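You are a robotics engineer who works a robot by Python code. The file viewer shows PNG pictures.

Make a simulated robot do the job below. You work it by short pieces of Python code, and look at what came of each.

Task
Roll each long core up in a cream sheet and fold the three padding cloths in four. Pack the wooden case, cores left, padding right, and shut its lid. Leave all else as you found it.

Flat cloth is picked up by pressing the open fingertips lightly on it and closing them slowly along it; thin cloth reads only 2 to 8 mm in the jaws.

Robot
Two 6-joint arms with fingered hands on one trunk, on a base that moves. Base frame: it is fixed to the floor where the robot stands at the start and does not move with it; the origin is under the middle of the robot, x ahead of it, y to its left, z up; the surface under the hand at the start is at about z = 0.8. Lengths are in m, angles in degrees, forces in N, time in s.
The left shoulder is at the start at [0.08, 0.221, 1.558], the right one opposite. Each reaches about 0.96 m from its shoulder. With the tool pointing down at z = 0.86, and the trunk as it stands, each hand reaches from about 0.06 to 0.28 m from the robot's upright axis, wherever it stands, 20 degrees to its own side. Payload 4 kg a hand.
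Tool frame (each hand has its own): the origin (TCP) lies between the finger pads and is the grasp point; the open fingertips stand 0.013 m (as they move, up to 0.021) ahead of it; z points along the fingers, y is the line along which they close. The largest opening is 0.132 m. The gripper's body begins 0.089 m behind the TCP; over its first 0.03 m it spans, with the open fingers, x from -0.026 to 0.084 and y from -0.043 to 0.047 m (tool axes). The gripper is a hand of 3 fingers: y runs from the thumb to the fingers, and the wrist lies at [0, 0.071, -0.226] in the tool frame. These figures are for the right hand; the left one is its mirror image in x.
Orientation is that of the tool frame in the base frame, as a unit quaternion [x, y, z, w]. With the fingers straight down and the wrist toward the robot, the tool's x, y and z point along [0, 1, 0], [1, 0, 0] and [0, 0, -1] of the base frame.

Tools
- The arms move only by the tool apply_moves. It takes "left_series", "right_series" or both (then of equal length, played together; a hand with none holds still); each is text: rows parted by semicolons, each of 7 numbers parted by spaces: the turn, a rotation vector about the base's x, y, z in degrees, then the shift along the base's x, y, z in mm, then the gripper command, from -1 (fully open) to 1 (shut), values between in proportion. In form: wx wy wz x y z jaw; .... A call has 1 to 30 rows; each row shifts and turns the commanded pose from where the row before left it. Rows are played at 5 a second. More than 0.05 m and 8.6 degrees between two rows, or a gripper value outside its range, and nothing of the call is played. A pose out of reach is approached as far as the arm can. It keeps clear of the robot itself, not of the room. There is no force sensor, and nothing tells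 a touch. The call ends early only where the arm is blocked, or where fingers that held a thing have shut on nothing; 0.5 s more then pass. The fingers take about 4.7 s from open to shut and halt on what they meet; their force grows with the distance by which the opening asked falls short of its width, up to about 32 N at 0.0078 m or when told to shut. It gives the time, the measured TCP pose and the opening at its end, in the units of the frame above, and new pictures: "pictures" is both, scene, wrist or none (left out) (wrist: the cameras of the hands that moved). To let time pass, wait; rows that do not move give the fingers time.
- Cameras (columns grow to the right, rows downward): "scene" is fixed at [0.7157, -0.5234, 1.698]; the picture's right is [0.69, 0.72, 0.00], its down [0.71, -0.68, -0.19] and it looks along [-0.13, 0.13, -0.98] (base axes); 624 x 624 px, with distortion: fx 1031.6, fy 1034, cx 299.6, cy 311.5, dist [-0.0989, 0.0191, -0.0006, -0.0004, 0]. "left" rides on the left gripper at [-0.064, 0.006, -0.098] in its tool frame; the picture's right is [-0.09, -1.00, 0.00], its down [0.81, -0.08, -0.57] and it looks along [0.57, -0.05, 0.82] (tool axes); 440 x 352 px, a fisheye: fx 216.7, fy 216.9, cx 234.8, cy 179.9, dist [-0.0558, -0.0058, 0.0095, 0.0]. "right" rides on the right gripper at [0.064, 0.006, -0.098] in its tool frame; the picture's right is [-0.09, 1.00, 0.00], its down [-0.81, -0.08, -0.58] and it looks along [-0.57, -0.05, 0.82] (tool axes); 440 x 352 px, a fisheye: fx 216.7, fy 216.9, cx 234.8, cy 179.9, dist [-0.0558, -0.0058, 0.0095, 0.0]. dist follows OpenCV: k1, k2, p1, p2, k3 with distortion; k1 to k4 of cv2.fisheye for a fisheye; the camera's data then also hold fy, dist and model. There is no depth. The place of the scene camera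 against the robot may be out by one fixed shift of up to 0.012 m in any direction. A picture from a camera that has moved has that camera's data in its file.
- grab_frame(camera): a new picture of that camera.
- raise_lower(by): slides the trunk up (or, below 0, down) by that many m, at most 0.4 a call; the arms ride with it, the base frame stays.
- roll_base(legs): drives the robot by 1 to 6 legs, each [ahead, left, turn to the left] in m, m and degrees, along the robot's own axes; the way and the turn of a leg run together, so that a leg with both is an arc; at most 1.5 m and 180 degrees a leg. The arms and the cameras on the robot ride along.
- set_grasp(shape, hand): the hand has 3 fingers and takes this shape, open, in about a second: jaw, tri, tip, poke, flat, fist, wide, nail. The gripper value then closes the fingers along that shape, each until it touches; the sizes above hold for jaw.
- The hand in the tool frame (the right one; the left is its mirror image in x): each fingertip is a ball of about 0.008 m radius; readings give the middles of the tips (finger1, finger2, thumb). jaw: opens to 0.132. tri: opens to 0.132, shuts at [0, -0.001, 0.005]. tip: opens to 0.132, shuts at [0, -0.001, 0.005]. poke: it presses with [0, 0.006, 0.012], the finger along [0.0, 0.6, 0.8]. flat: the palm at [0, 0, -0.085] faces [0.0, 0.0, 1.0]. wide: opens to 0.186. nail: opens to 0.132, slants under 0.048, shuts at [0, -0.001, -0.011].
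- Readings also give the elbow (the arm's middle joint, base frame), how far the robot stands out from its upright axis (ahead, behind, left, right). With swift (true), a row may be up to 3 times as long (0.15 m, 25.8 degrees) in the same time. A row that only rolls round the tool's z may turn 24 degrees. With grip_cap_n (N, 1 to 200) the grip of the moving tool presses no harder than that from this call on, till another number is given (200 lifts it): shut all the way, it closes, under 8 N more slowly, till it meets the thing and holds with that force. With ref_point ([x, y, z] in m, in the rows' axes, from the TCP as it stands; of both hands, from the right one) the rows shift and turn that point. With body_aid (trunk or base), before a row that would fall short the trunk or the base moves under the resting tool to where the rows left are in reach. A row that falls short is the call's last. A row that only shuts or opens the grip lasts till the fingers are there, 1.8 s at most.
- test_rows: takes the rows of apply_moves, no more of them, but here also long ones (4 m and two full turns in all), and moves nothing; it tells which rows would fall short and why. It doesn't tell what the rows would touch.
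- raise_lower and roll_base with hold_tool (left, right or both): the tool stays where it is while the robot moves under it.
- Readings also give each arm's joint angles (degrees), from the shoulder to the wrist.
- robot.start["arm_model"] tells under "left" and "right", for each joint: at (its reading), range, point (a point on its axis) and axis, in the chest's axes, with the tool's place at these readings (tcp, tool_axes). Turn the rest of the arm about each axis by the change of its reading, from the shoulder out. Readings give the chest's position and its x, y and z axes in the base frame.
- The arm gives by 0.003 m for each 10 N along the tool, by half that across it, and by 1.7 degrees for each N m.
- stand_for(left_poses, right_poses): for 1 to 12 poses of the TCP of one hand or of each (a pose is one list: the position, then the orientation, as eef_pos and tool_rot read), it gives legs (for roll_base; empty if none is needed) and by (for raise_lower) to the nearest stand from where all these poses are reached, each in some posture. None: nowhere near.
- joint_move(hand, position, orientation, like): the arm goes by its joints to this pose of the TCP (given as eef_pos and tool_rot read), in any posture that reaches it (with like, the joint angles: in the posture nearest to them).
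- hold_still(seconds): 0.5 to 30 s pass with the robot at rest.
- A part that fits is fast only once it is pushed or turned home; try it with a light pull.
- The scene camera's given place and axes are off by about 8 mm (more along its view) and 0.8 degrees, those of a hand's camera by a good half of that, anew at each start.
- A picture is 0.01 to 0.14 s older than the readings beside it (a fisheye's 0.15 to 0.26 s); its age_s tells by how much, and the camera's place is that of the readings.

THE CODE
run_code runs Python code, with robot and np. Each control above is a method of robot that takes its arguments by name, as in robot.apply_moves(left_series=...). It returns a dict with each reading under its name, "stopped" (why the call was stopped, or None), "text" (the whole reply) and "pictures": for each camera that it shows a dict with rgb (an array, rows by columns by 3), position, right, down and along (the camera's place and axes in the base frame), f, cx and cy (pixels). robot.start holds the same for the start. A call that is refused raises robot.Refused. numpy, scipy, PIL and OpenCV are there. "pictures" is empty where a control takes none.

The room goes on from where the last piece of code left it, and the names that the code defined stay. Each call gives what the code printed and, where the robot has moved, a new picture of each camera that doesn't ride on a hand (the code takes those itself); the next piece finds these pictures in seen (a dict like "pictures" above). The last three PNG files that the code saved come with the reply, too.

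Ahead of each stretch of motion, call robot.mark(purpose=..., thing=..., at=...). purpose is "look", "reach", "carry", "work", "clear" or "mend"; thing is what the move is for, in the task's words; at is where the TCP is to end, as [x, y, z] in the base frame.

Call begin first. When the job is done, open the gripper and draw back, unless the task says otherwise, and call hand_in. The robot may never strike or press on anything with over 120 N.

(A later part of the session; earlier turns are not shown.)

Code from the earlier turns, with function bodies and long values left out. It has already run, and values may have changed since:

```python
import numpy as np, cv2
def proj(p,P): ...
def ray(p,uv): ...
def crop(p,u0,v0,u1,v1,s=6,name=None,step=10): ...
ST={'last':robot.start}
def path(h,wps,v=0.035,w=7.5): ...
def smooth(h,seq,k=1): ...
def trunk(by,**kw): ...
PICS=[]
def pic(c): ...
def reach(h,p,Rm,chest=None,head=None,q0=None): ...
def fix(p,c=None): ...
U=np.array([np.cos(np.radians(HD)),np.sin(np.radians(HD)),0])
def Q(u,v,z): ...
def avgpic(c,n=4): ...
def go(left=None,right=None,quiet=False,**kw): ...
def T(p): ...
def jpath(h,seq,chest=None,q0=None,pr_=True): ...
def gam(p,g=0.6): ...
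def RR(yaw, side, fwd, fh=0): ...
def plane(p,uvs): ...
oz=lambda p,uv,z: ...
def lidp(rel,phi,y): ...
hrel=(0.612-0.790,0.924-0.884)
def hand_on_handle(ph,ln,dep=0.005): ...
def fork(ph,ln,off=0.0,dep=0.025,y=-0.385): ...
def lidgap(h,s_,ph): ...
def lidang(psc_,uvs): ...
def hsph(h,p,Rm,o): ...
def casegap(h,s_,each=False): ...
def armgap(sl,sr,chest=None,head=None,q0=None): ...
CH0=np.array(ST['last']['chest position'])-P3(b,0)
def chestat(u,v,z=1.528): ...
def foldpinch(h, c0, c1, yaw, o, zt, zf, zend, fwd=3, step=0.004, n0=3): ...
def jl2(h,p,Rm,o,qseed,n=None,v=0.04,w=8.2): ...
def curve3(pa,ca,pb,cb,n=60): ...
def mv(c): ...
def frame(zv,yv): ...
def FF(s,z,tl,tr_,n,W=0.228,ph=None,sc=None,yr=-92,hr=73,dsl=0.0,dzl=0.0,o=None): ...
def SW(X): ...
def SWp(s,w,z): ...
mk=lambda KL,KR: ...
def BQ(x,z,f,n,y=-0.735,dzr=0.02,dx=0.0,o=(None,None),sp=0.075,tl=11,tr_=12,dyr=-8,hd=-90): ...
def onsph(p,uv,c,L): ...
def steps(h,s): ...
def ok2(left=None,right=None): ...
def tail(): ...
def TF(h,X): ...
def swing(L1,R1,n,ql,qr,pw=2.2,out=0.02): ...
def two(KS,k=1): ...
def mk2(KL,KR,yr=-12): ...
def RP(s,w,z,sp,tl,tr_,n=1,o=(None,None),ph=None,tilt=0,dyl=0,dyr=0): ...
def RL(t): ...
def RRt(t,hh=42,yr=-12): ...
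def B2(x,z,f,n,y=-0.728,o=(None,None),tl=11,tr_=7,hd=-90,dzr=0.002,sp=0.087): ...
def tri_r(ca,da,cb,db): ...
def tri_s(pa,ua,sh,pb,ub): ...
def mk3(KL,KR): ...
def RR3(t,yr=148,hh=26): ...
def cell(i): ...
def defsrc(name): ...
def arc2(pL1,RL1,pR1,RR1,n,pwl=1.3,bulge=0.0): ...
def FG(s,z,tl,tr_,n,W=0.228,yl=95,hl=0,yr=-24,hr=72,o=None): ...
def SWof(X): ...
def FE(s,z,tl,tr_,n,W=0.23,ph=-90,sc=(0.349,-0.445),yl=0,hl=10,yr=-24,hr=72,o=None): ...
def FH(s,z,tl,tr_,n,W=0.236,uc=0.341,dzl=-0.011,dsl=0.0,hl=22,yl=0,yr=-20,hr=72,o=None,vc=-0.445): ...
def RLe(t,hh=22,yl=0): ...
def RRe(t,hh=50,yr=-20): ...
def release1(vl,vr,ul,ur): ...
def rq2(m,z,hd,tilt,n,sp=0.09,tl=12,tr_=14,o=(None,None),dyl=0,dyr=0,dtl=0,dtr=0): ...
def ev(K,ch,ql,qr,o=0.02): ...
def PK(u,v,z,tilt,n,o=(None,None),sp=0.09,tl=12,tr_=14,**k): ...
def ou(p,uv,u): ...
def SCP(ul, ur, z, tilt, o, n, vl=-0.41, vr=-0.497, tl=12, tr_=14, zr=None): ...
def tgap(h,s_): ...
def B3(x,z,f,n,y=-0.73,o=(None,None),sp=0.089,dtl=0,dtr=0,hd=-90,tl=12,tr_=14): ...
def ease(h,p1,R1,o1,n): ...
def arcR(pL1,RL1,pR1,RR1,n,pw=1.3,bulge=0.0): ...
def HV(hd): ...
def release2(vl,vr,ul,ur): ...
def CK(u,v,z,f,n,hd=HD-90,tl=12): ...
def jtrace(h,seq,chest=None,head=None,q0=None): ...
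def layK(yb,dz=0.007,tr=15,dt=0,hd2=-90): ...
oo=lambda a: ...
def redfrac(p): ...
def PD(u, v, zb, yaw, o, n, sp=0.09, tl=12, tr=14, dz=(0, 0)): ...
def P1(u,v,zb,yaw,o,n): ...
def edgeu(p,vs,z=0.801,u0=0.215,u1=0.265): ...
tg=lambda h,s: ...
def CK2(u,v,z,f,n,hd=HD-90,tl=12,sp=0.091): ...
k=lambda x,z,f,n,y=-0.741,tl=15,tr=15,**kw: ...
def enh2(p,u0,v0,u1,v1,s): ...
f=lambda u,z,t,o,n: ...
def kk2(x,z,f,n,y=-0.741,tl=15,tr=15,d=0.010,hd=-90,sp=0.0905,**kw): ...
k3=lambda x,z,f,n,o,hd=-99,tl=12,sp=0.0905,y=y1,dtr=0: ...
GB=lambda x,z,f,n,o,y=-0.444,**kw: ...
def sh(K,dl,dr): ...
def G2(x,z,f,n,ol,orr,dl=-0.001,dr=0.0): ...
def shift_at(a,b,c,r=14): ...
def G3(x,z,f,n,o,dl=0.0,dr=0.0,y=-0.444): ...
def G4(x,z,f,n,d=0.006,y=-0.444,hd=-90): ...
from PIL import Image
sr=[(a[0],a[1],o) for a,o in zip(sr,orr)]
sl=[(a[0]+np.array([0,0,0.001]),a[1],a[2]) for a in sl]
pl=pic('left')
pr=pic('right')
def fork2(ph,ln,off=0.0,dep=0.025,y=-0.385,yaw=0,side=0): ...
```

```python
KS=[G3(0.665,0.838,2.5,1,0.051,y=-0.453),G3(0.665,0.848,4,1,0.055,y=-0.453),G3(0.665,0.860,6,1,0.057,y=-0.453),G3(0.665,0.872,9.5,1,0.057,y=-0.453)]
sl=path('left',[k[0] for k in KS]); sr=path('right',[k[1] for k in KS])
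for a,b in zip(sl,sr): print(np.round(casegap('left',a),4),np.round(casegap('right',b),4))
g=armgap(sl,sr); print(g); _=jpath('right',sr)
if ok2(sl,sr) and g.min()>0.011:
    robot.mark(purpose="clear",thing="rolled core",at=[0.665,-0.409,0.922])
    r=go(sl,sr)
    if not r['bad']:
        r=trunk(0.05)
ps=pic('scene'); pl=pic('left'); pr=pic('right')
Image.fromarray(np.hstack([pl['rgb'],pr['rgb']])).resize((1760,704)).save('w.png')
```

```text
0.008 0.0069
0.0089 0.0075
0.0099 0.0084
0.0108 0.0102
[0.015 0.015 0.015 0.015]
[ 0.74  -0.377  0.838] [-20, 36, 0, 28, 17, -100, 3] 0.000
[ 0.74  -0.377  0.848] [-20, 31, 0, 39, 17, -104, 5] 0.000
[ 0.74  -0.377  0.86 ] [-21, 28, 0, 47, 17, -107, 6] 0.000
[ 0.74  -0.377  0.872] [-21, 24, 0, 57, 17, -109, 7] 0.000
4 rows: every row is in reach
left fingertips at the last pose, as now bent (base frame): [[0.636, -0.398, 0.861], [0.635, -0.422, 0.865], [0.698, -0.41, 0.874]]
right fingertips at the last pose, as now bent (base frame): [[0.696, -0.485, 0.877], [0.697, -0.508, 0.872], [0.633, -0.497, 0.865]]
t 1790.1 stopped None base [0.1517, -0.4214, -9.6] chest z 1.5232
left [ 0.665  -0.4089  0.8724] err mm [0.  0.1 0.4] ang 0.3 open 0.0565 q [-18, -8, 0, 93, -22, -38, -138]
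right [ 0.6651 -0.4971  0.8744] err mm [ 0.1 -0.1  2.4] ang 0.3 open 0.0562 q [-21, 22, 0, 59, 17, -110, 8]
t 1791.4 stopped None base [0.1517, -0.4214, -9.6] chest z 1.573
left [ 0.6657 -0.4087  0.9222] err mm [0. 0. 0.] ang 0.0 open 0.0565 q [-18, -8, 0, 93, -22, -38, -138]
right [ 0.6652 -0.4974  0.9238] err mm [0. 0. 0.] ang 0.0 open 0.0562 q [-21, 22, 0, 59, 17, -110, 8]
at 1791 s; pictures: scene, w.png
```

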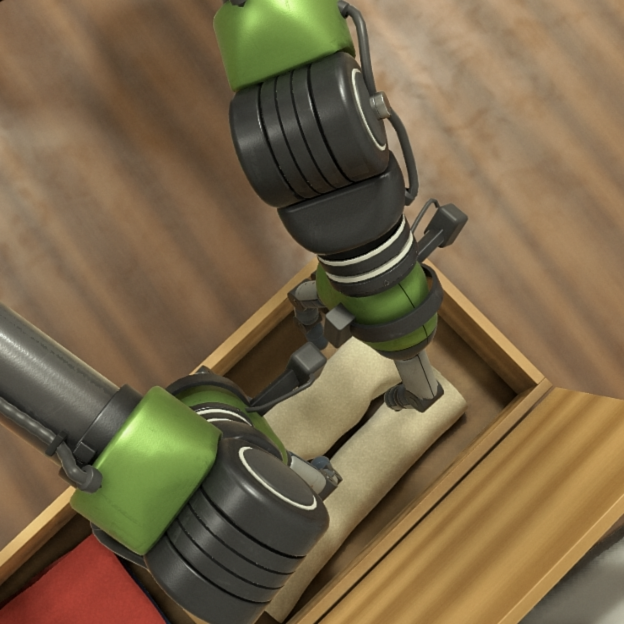

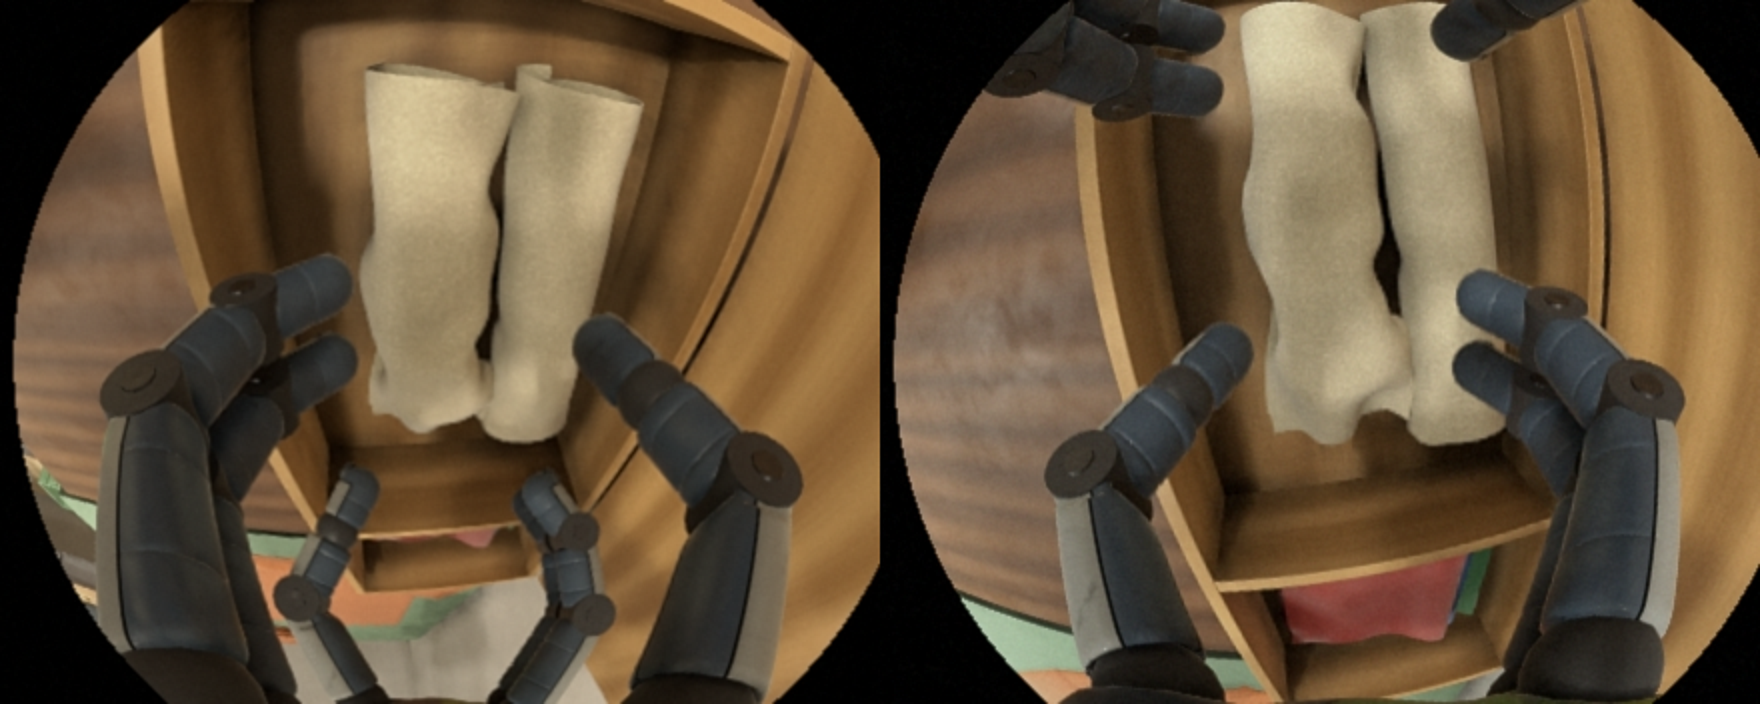

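```python
HG=np.array([0.7887,0,0.884])
LN=lambda ph:float(np.interp(ph,[26,60,90,104.5],[61,36,11,-1]))
FK=lambda ph,off=0.0,dep=0.025:fork2(ph,LN(ph),off,dep,yaw=-180)
pa,Ra=FK(104.5,0,-0.028)
print(pa)
sl=smooth('left',path('left',[(np.array([0.685,-0.40,1.02]),RR(-180,-6,8),0.052,3),(np.array([0.745,-0.39,1.118]),RR(-180,-2,5),0.046,3),(np.array([0.805,-0.385,1.135]),RR(-180,0,1),0.042,2),(pa,Ra,0.040,2)]),1)
sr=smooth('right',path('right',[(np.array([0.645,-0.52,0.965]),RR(0,8,22),0.05,2),(np.array([0.60,-0.555,1.015]),RR(0,3,33),0.04,3),(np.array([0.565,-0.575,1.04]),RR(0,0,40),0.032,3)]),1)
_=jpath('left',sl); _=jpath('right',sr)
print([round(float(casegap('left',s)),3) for s in sl]); print([round(float(casegap('right',s)),3) for s in sr])
print('right vs lid sweep',min(lidgap('right',sr[-1],ph) for ph in range(26,105,2)))
g=armgap(sl,sr); print(g, ok2(sl,sr))
q=jpath('left',sl,pr_=False)[-1][0]
arc=[(*FK(ph),0.022) for ph in (104.5,98,90,80,70,60,50,40,32,26)]
_=jpath('left',arc,q0=q)
print([round(float(lidgap('left',a,ph)),4) for a,ph in zip(arc,(104.5,98,90,80,70,60,50,40,32,26))])
```

```text
[ 0.85103177 -0.385       1.11769909]
[ 0.731 -0.285  0.955] [-18, -6, 0, 97, -20, -45, -141] 0.000
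[ 0.737 -0.282  0.987] [-18, -5, 0, 102, -19, -51, -144] 0.000
[ 0.746 -0.277  1.02 ] [-17, -3, 0, 105, -19, -57, -148] 0.000
[ 0.762 -0.271  1.053] [-16, 1, 0, 107, -17, -64, -151] 0.000
[ 0.781 -0.264  1.085] [-15, 5, 0, 108, -16, -70, -155] 0.000
[ 0.803 -0.257  1.112] [-14, 10, 0, 106, -16, -74, -157] 0.000
[ 0.83  -0.25   1.126] [-12, 16, 0, 102, -14, -77, -160] 0.000
[ 0.857 -0.243  1.131] [-11, 21, 0, 95, -14, -78, -161] 0.000
[ 0.881 -0.238  1.126] [-10, 25, 0, 89, -13, -76, -162] 0.000
[ 0.904 -0.235  1.118] [-9, 28, 0, 82, -12, -73, -162] 0.000
[ 0.732 -0.39   0.944] [-21, 16, 0, 73, 14, -111, 9] 0.000
[ 0.723 -0.403  0.964] [-22, 10, 0, 85, 11, -110, 11] 0.000
[ 0.711 -0.417  0.982] [-22, 5, 0, 93, 9, -111, 11] 0.000
[ 0.699 -0.431  0.998] [-23, 0, 0, 101, 7, -111, 12] 0.000
[ 0.686 -0.443  1.013] [-23, -4, 0, 107, 4, -110, 13] 0.000
[ 0.675 -0.453  1.023] [-23, -7, 0, 112, 3, -109, 13] 0.000
[ 0.665 -0.462  1.032] [-24, -10, 0, 116, 2, -108, 14] 0.000
[ 0.655 -0.47   1.04 ] [-24, -13, 0, 119, 0, -106, 14] 0.000
[0.069, 0.083, 0.082, 0.074, 0.064, 0.056, 0.041, 0.032, 0.03, 0.023]
[0.05, 0.061, 0.075, 0.09, 0.104, 0.115, 0.125, 0.135]
right vs lid sweep 0.04544057714933123
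10 rows: every row is in reach
left fingertips at the last pose, as now bent (base frame): [[0.814, -0.373, 1.114], [0.814, -0.397, 1.114], [0.887, -0.385, 1.114]]
right fingertips at the last pose, as now bent (base frame): [[0.595, -0.563, 1.06], [0.595, -0.587, 1.06], [0.539, -0.575, 1.013]]
[0.022 0.034 0.051 0.076 0.1   0.128 0.15  0.159 0.162 0.166] True
[ 0.891 -0.237  1.066] [-9, 25, 0, 79, -13, -67, -160] 0.000
[ 0.871 -0.24   1.071] [-11, 18, 0, 88, -16, -65, -158] 0.000
[ 0.845 -0.245  1.073] [-13, 11, 0, 97, -20, -61, -155] 0.000
[ 0.813 -0.25   1.07 ] [-17, 2, 0, 104, -28, -53, -148] 0.000
[ 0.781 -0.256  1.062] [-21, -6, 0, 108, -41, -46, -136] 0.000
[ 0.752 -0.261  1.049] [-26, -13, 0, 108, -62, -40, -115] 0.000
[ 0.725 -0.265  1.031] [-32, -18, 0, 104, -84, -41, -93] 0.000
[ 0.702 -0.269  1.008] [-38, -20, 0, 97, -102, -49, -73] 0.000
[ 0.686 -0.272  0.987] [-42, -19, 0, 89, -112, -58, -61] 0.000
[ 0.677 -0.274  0.97 ] [-45, -18, 0, 81, -118, -65, -54] 0.000
[0.0055, 0.0056, 0.0057, 0.0057, 0.0058, 0.0059, 0.006, 0.006, 0.006, 0.006]
at 1791 s; pictures: scene
```

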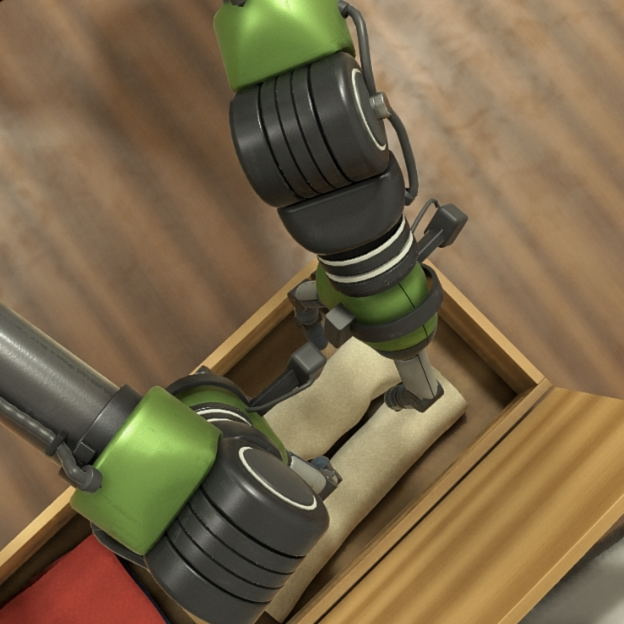

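```python
c=[(p['id'],np.round(p['tcp'],3).tolist()) for p in PICS if p.get('cam')=='left' and 'tcp' in p and p['tcp'][2]>1.03 and p['tcp'][0]>0.75]
print(c)
ims=[gam(PICS[i],0.8)['rgb'] for i,_ in c[:3]]
if ims: Image.fromarray(np.hstack(ims)).resize((660*len(ims),528)).save('w.png')
Image.fromarray(robot.start['pictures']['scene']['rgb']).save('s.png')
```

```text
[(264, [0.799, -0.385, 1.072]), (268, [0.817, -0.384, 1.069]), (270, [0.838, -0.384, 1.057])]
at 1791 s; pictures: w.png, s.png
```

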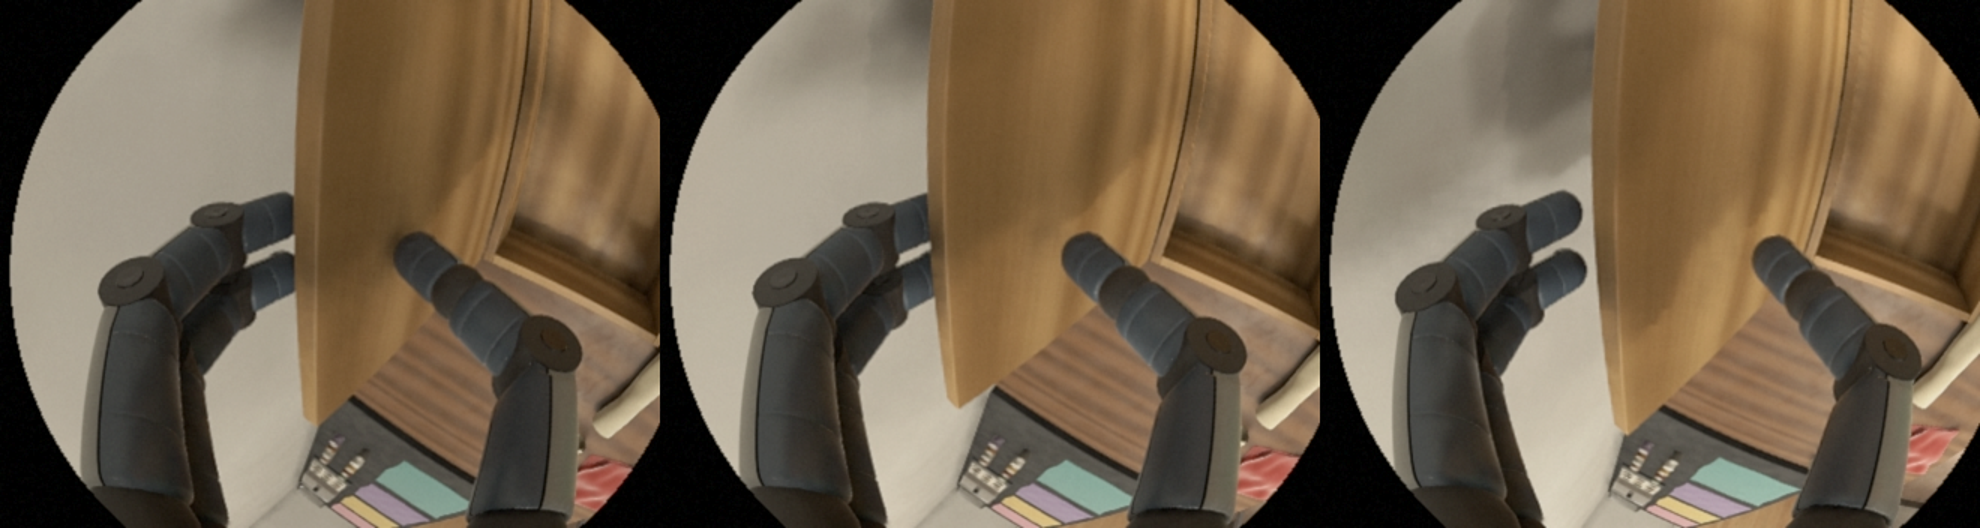

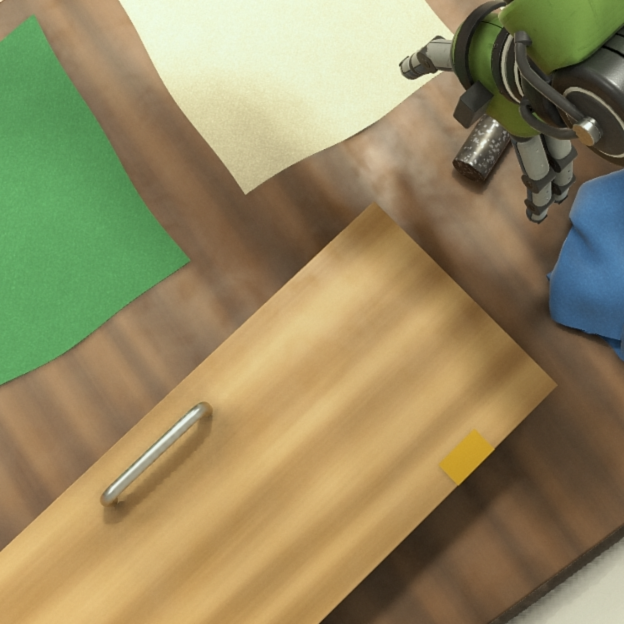

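```python
p0=dict(robot.start['pictures']['scene']); p0['cam']='scene'
for uv in [(490,620),(560,570),(620,526),(510,621),(622,541)]:
    print(uv,T(oz(p0,uv,0.801)).round(4))
for ln in (-1,8,14,20):
    for dep,o in ((-0.028,0.04),(0.025,0.036)):
        s=(*fork2(104.5,ln,0,dep,yaw=-180),o); C,r_=hsph('left',*s); print(ln,dep,'max u',round(float(((C@U)+r_).max()),4),'gap',round(float(lidgap('left',s,104.5)),4))
s=(*fork(106,25,0.0,dep=0.033),0.06); C,r_=hsph('left',*s); print('before',((C@U)+r_).max())
print('lid corner',T(lidp((-0.209,0.008),104.5,-0.839)), T(lidp((-0.178,0.046),104.5,-0.62)))
```

```text
(490, 620) [ 0.9644 -0.3138  0.801 ]
(560, 570) [ 0.9647 -0.24    0.801 ]
(620, 526) [ 0.9644 -0.1749  0.801 ]
(510, 621) [ 0.9748 -0.3002  0.801 ]
(622, 541) [ 0.9757 -0.1811  0.801 ]
-1 -0.028 max u 0.9654 gap 0.0229
-1 0.025 max u 0.951 gap 0.0123
8 -0.028 max u 0.9564 gap 0.0191
8 0.025 max u 0.9421 gap 0.011
14 -0.028 max u 0.9498 gap 0.0165
14 0.025 max u 0.9356 gap 0.0098
20 -0.028 max u 0.9451 gap 0.0138
20 0.025 max u 0.9303 gap 0.0081
before 0.9402969586828086
lid corner [ 0.97919497 -0.68228773  1.08433982] [ 0.97052334 -0.46154258  1.0448128 ]
at 1791 s; pictures: none, as the robot has not moved
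```

```python
LN=lambda ph:float(np.interp(ph,[26,60,90,104.5],[61,40,22,15]))
pa,Ra=FK(104.5,0.0,-0.028)
sl=smooth('left',path('left',[(np.array([0.685,-0.40,1.02]),RR(-180,-6,11),0.052,3),(np.array([0.745,-0.39,1.118]),RR(-180,-2,13),0.046,3),(np.array([0.805,-0.385,1.135]),RR(-180,0,15),0.042,2),(pa,Ra,0.040,2)]),1)
print([round(float(casegap('left',s)),3) for s in sl]); g=armgap(sl,sr); print(g)
if ok2(sl,sr) and g.min()>0.011:
    robot.mark(purpose="reach",thing="wooden case's lid",at=list(map(float,FK(104.5)[0])))
    r=go(sl,sr)
ps=pic('scene'); pl=pic('left'); pr=pic('right')
Image.fromarray(np.hstack([gam(pl,0.8)['rgb'],gam(pr,0.8)['rgb']])).resize((1760,704)).save('w.png')
```

```text
[0.068, 0.084, 0.084, 0.077, 0.068, 0.058, 0.046, 0.039, 0.037, 0.016]
[0.022 0.033 0.05  0.071 0.088 0.112 0.135 0.152 0.157 0.157]
10 rows: every row is in reach
left fingertips at the last pose, as now bent (base frame): [[0.815, -0.373, 1.104], [0.815, -0.397, 1.104], [0.886, -0.385, 1.124]]
right fingertips at the last pose, as now bent (base frame): [[0.595, -0.563, 1.06], [0.595, -0.587, 1.06], [0.539, -0.575, 1.013]]
t 1794.0 stopped None base [0.1518, -0.4214, -9.6] chest z 1.5731
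left [ 0.8487 -0.3853  1.1183] err mm [-1.  -0.3  0.8] ang 0.2 open 0.0401 q [-11, 18, 0, 94, -20, -60, -158]
right [ 0.5646 -0.5753  1.0409] err mm [-0.4 -0.3  0.9] ang 0.2 open 0.0317 q [-25, -14, 0, 120, 0, -106, 16]
at 1794 s; pictures: scene, w.png
```

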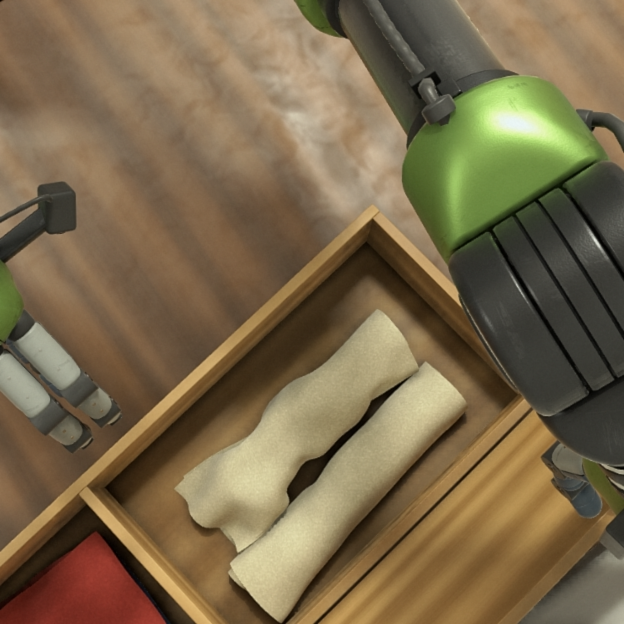

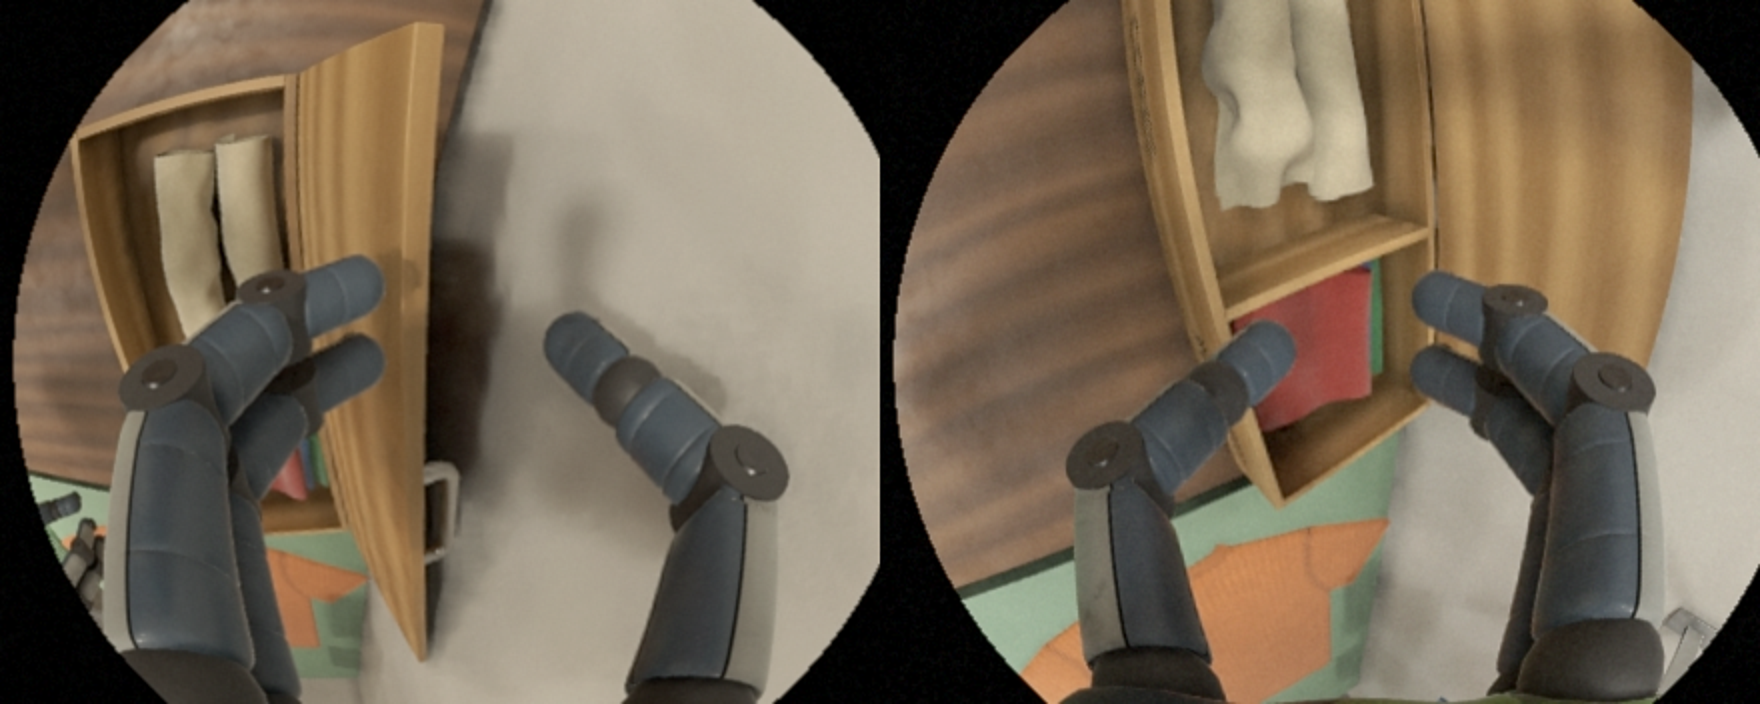

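```python
psa=avgpic('scene') if False else ps
_=crop(ps,150,290,490,624,s=4,name='c.png')
im=Image.fromarray(gam(pl,0.8)['rgb']).resize((1320,1056)); from PIL import ImageDraw
d=ImageDraw.Draw(im)
for zz in (-0.002,0.008):
    for y in np.linspace(-0.311,-0.839,12):
        u,v=np.ravel(proj(pl,lidp((-0.209,zz),104.5,y)))[:2]; d.ellipse([u*3-3,v*3-3,u*3+3,v*3+3],fill=(255,0,0))
im.save('w.png')
print(lidang(ps,[(518,622),(600,534)]))
```

```text
[107.0, 106.6]
at 1794 s; pictures: c.png, w.png
```

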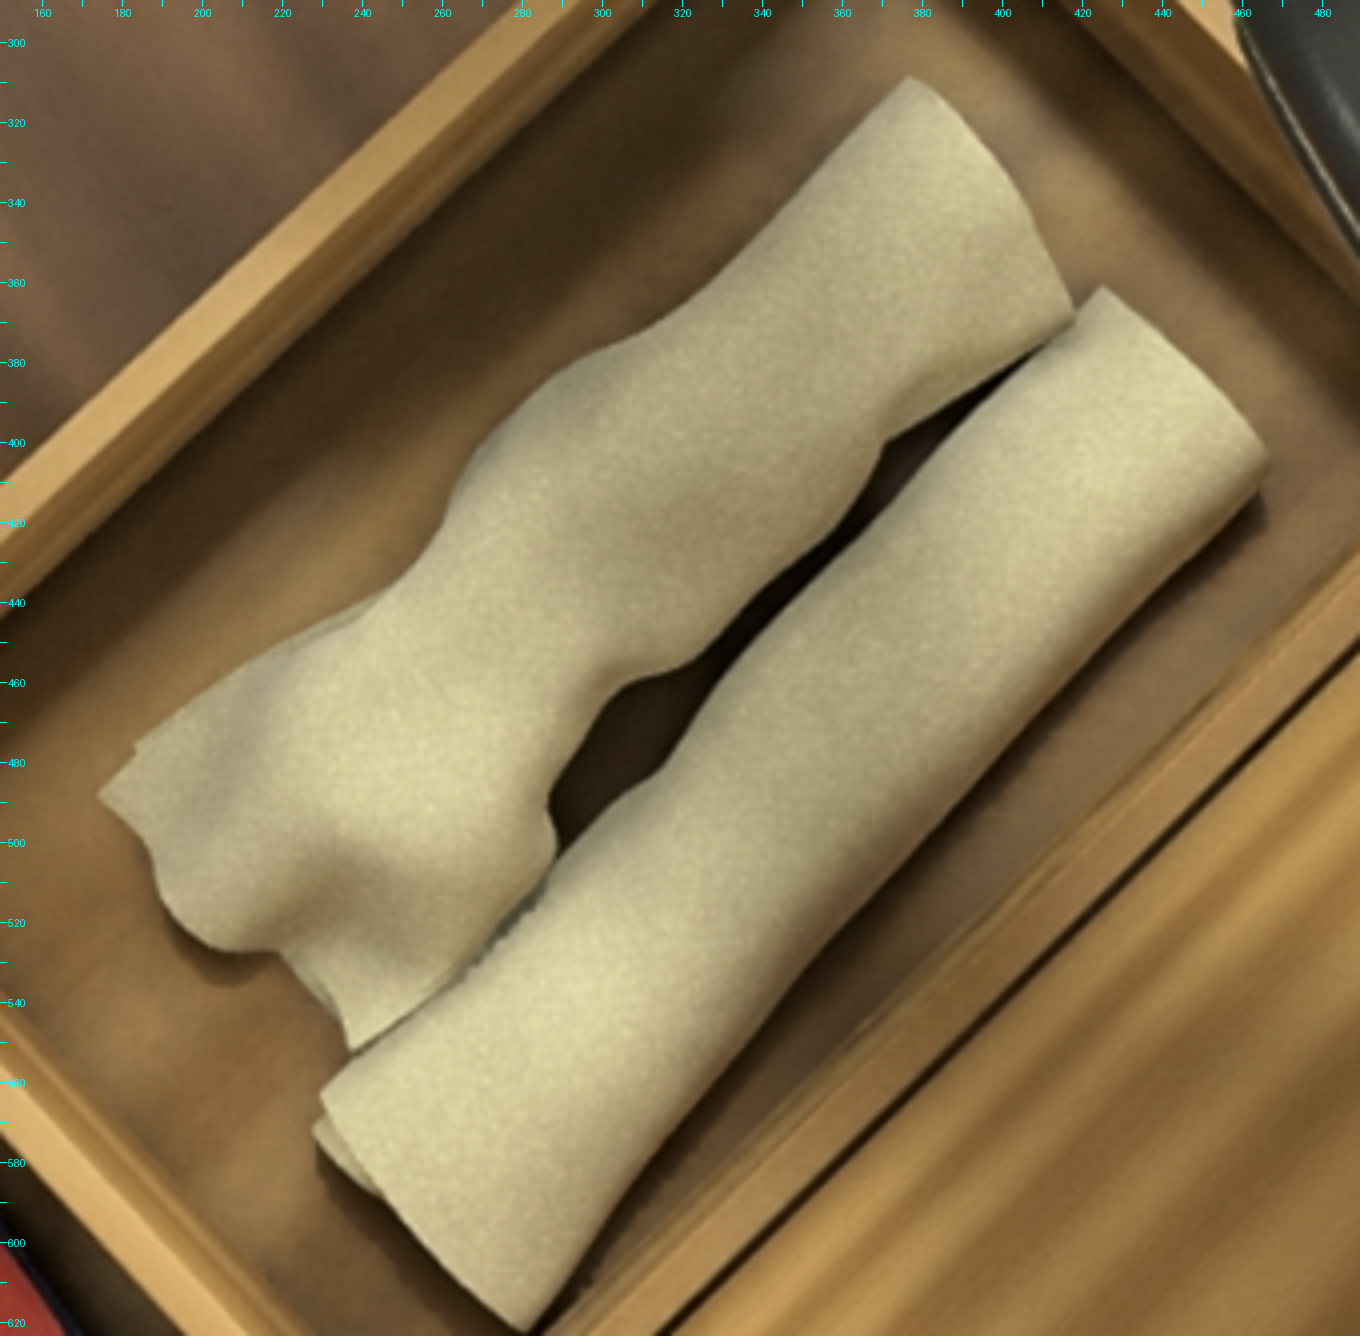

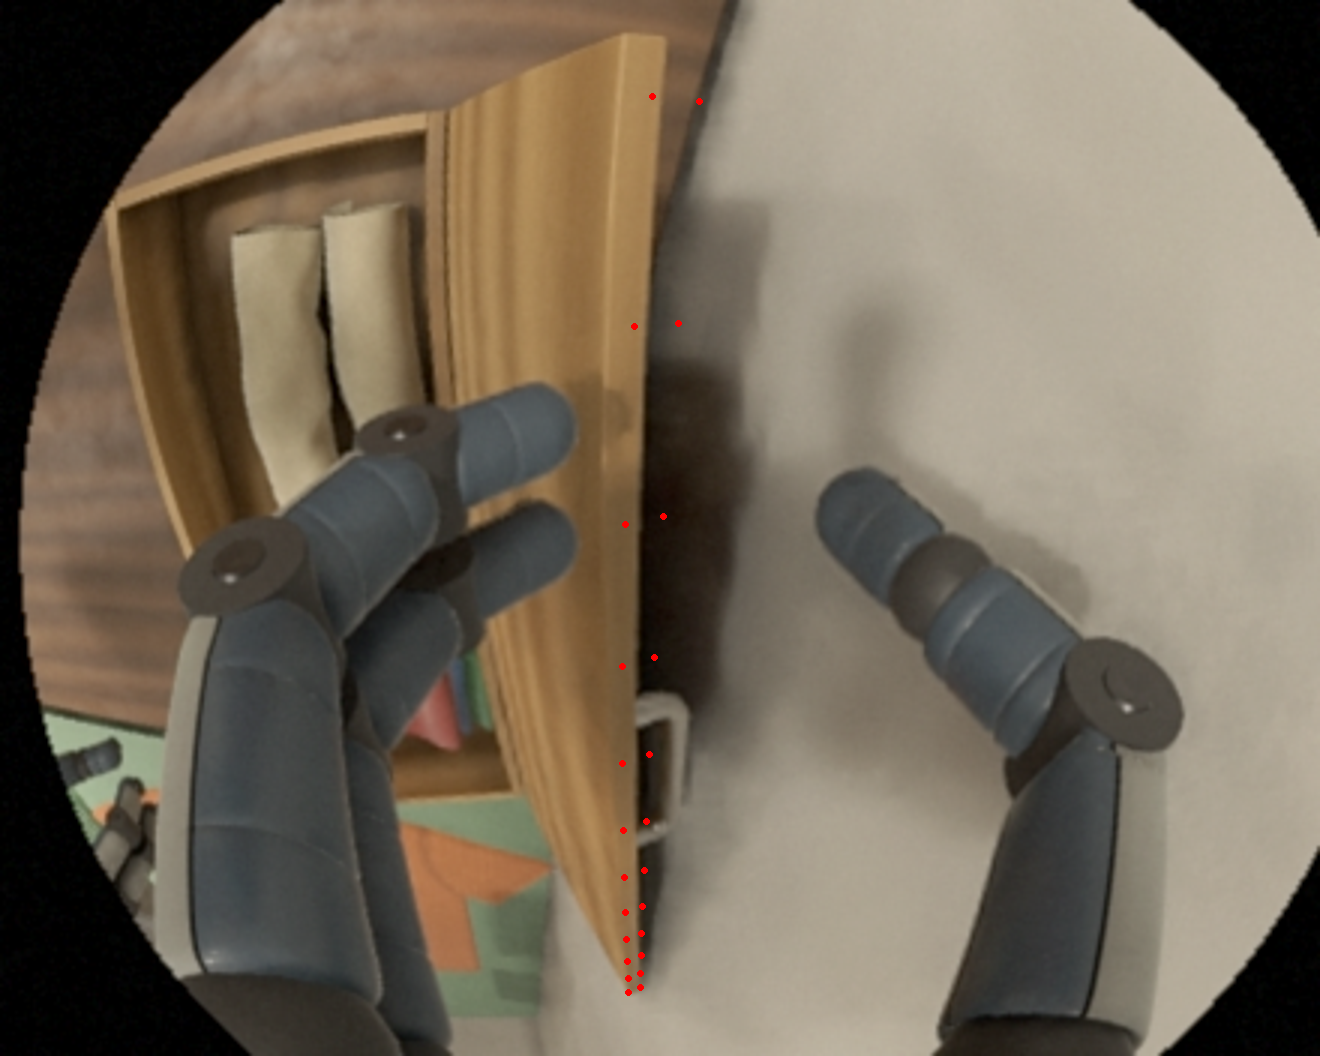

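```python
im=Image.fromarray(gam(pl,0.8)['rgb']).resize((1320,1056)); d=ImageDraw.Draw(im)
def dot(P,c):
    u,v=np.ravel(proj(pl,np.array(P)))[:2]; d.ellipse([u*3-3,v*3-3,u*3+3,v*3+3],fill=c)
for zz in (-0.002,0.008):
    for y in np.linspace(-0.311,-0.839,12): dot(lidp((-0.209,zz),102.8,y),(255,0,0))
for P in [(0.579,-0.311,0.881),(0.787,-0.311,0.881),(0.579,-0.839,0.881),(0.787,-0.839,0.881)]: dot(P,(0,255,255))
for y in (-0.52,-0.573,-0.626): dot(lidp(hrel,102.8,y),(0,255,0))
im.save('w.png')
im=Image.fromarray(gam(pr,0.8)['rgb']).resize((1320,1056)); d=ImageDraw.Draw(im); pl_=pl; pl=pr
for y in np.linspace(-0.311,-0.839,12): dot(lidp((-0.209,-0.002),102.8,y),(255,0,0))
for P in [(0.579,-0.635,0.881),(0.787,-0.635,0.881),(0.579,-0.839,0.881),(0.787,-0.839,0.881)]: dot(P,(0,255,255))
pl=pl_; im.save('c.png')
cl=np.asarray(fix(pl)['position']); print(cl)
cs_,ns_=plane(ps,[(518,622),(560,577),(600,534)])
for uv in [(221,15),(216,100),(213,200)]:
    dd=ray(pl,uv)[0]; print((cl+dd*((cs_-cl)@ns_/(dd@ns_))).round(4))
```

```text
[ 0.82013184 -0.32536372  1.20524517]
[ 0.8218 -0.3237  1.196 ]
[ 0.8222 -0.328   1.1948]
[ 0.8224 -0.3348  1.1944]
at 1794 s; pictures: w.png, c.png
```

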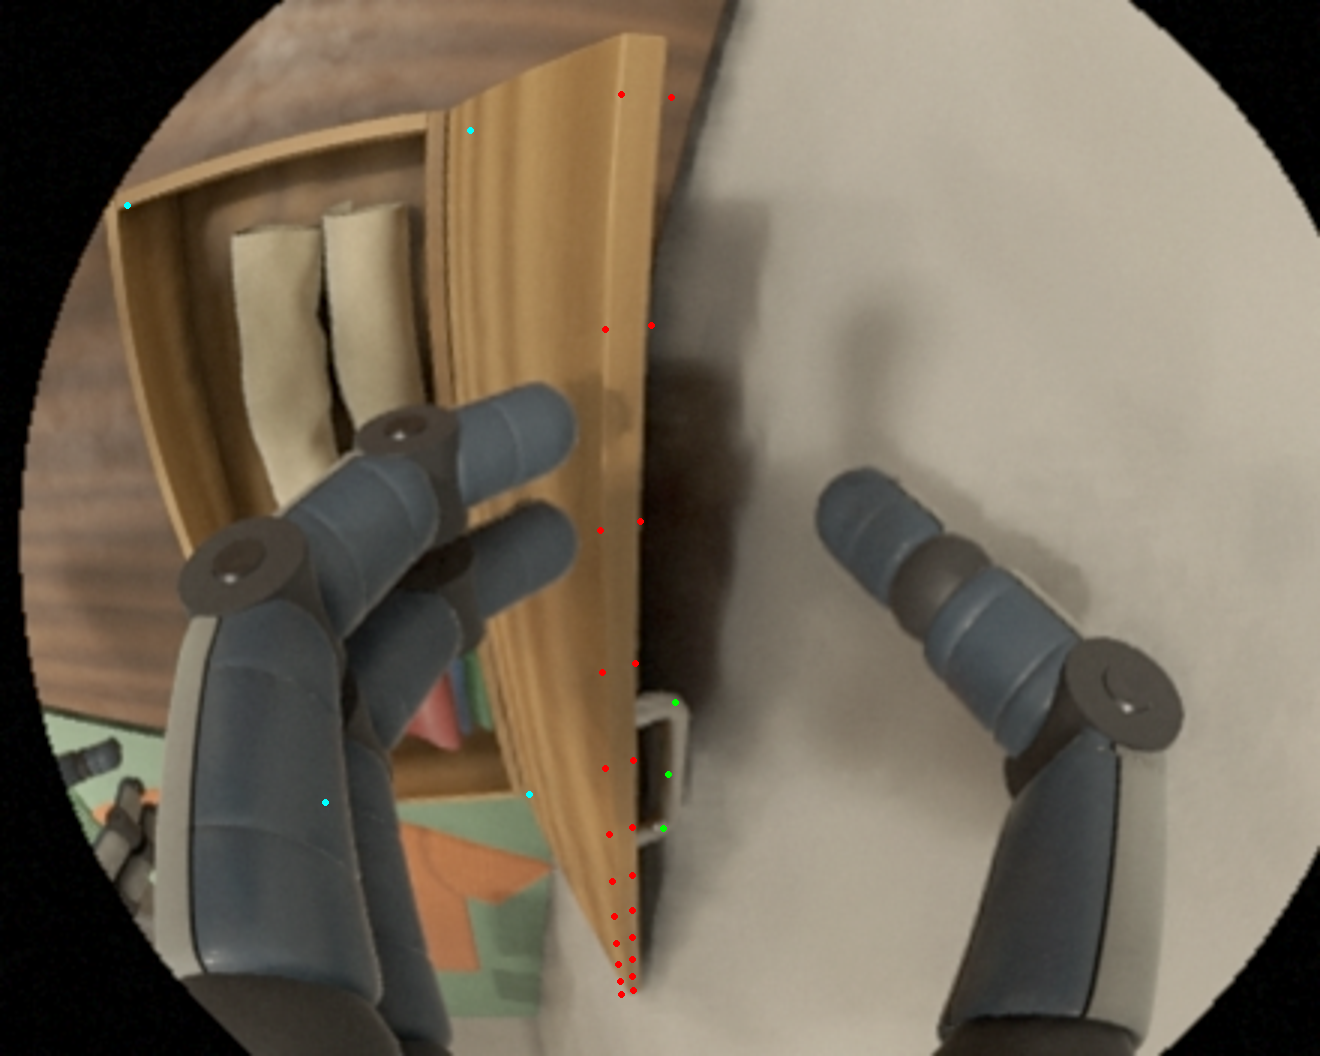

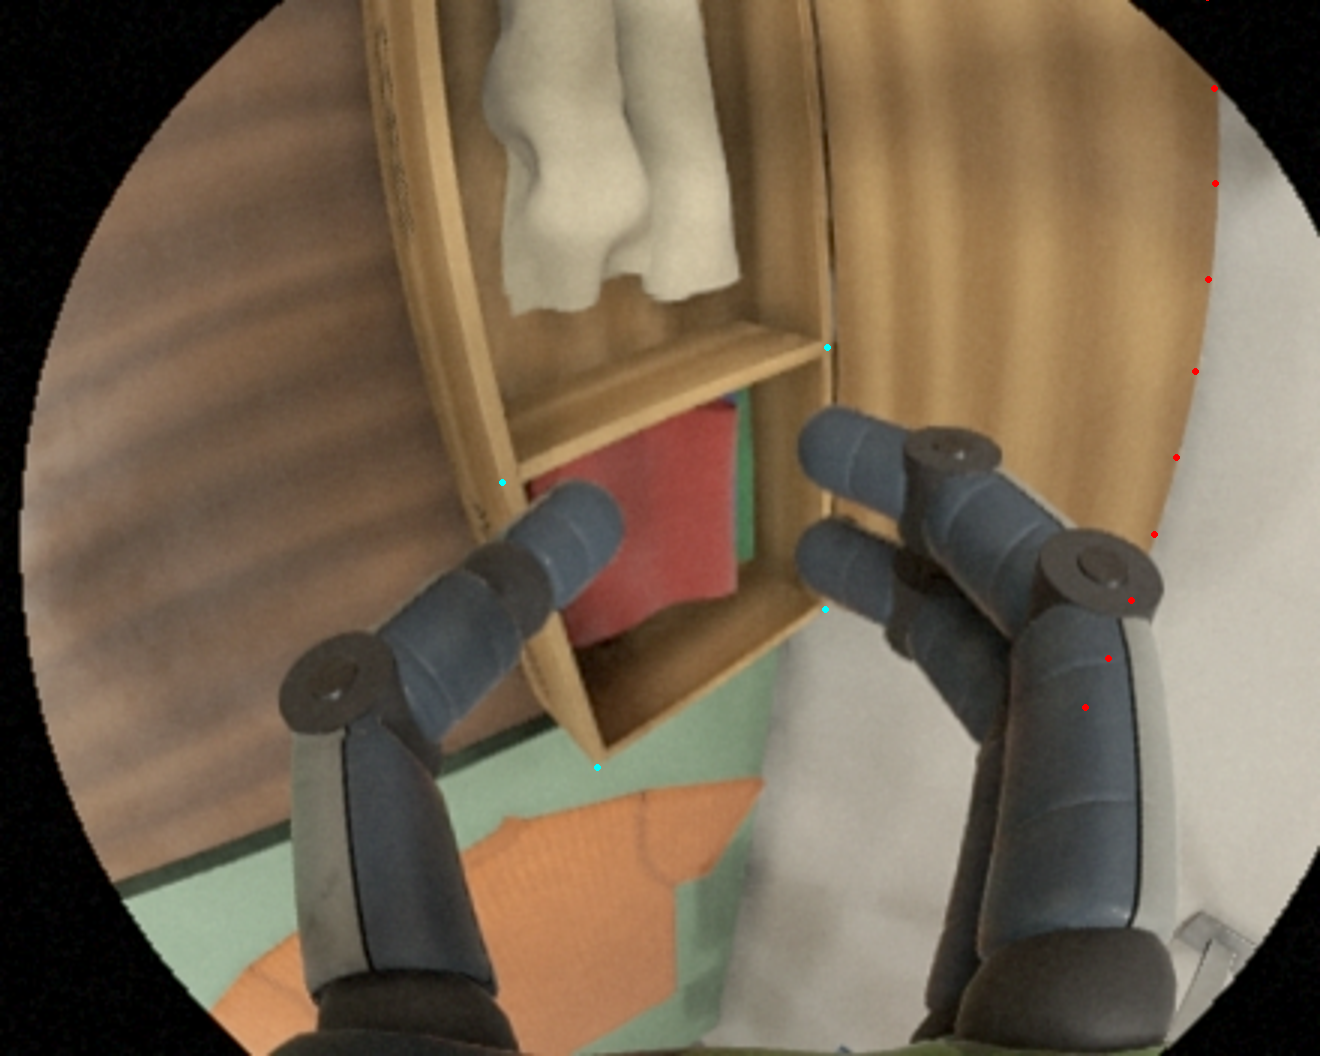

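```python
ps=pic('scene'); pl=pic('left'); pr=pic('right')
print(defsrc('fix'))
im=Image.fromarray(ps['rgb']).resize((1872,1872),Image.BICUBIC); d=ImageDraw.Draw(im)
def dotp(p,P,c,s=3):
    u,v=np.ravel(proj(p,np.array(P)))[:2]; u=(u+0.5)*s; v=(v+0.5)*s; d.ellipse([u-3,v-3,u+3,v+3],fill=c)
for h in ('left','right'):
    print(ST['last'][h+'_fingertips'])
    for P in np.array(ST['last'][h+'_fingertips']).reshape(-1,3): dotp(ps,P,(255,0,0))
for P in [(0.579,-0.311,0.881),(0.787,-0.311,0.881),(0.579,-0.635,0.881),(0.787,-0.5,0.881)]: dotp(ps,P,(0,255,255))
for y in np.linspace(-0.311,-0.839,24): dotp(ps,lidp((-0.209,-0.002),102.8,y),(0,255,0))
im.crop((0,540,1872,1872)).save('c.png')
print([oz(pl,uv,0.881).round(4).tolist() for uv in [(36,68),(147.5,37),(142,38),(173,264)]])
```

```text
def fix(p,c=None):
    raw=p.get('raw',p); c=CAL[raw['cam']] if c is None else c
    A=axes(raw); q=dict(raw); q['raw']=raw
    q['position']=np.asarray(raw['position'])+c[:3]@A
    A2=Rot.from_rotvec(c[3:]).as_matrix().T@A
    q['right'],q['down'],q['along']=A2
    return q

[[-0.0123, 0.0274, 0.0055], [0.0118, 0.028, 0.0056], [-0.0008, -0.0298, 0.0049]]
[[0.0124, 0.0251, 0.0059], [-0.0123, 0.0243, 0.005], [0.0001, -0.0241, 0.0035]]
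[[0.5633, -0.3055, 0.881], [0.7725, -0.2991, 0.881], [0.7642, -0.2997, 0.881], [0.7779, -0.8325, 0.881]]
at 1794 s; pictures: c.png
```

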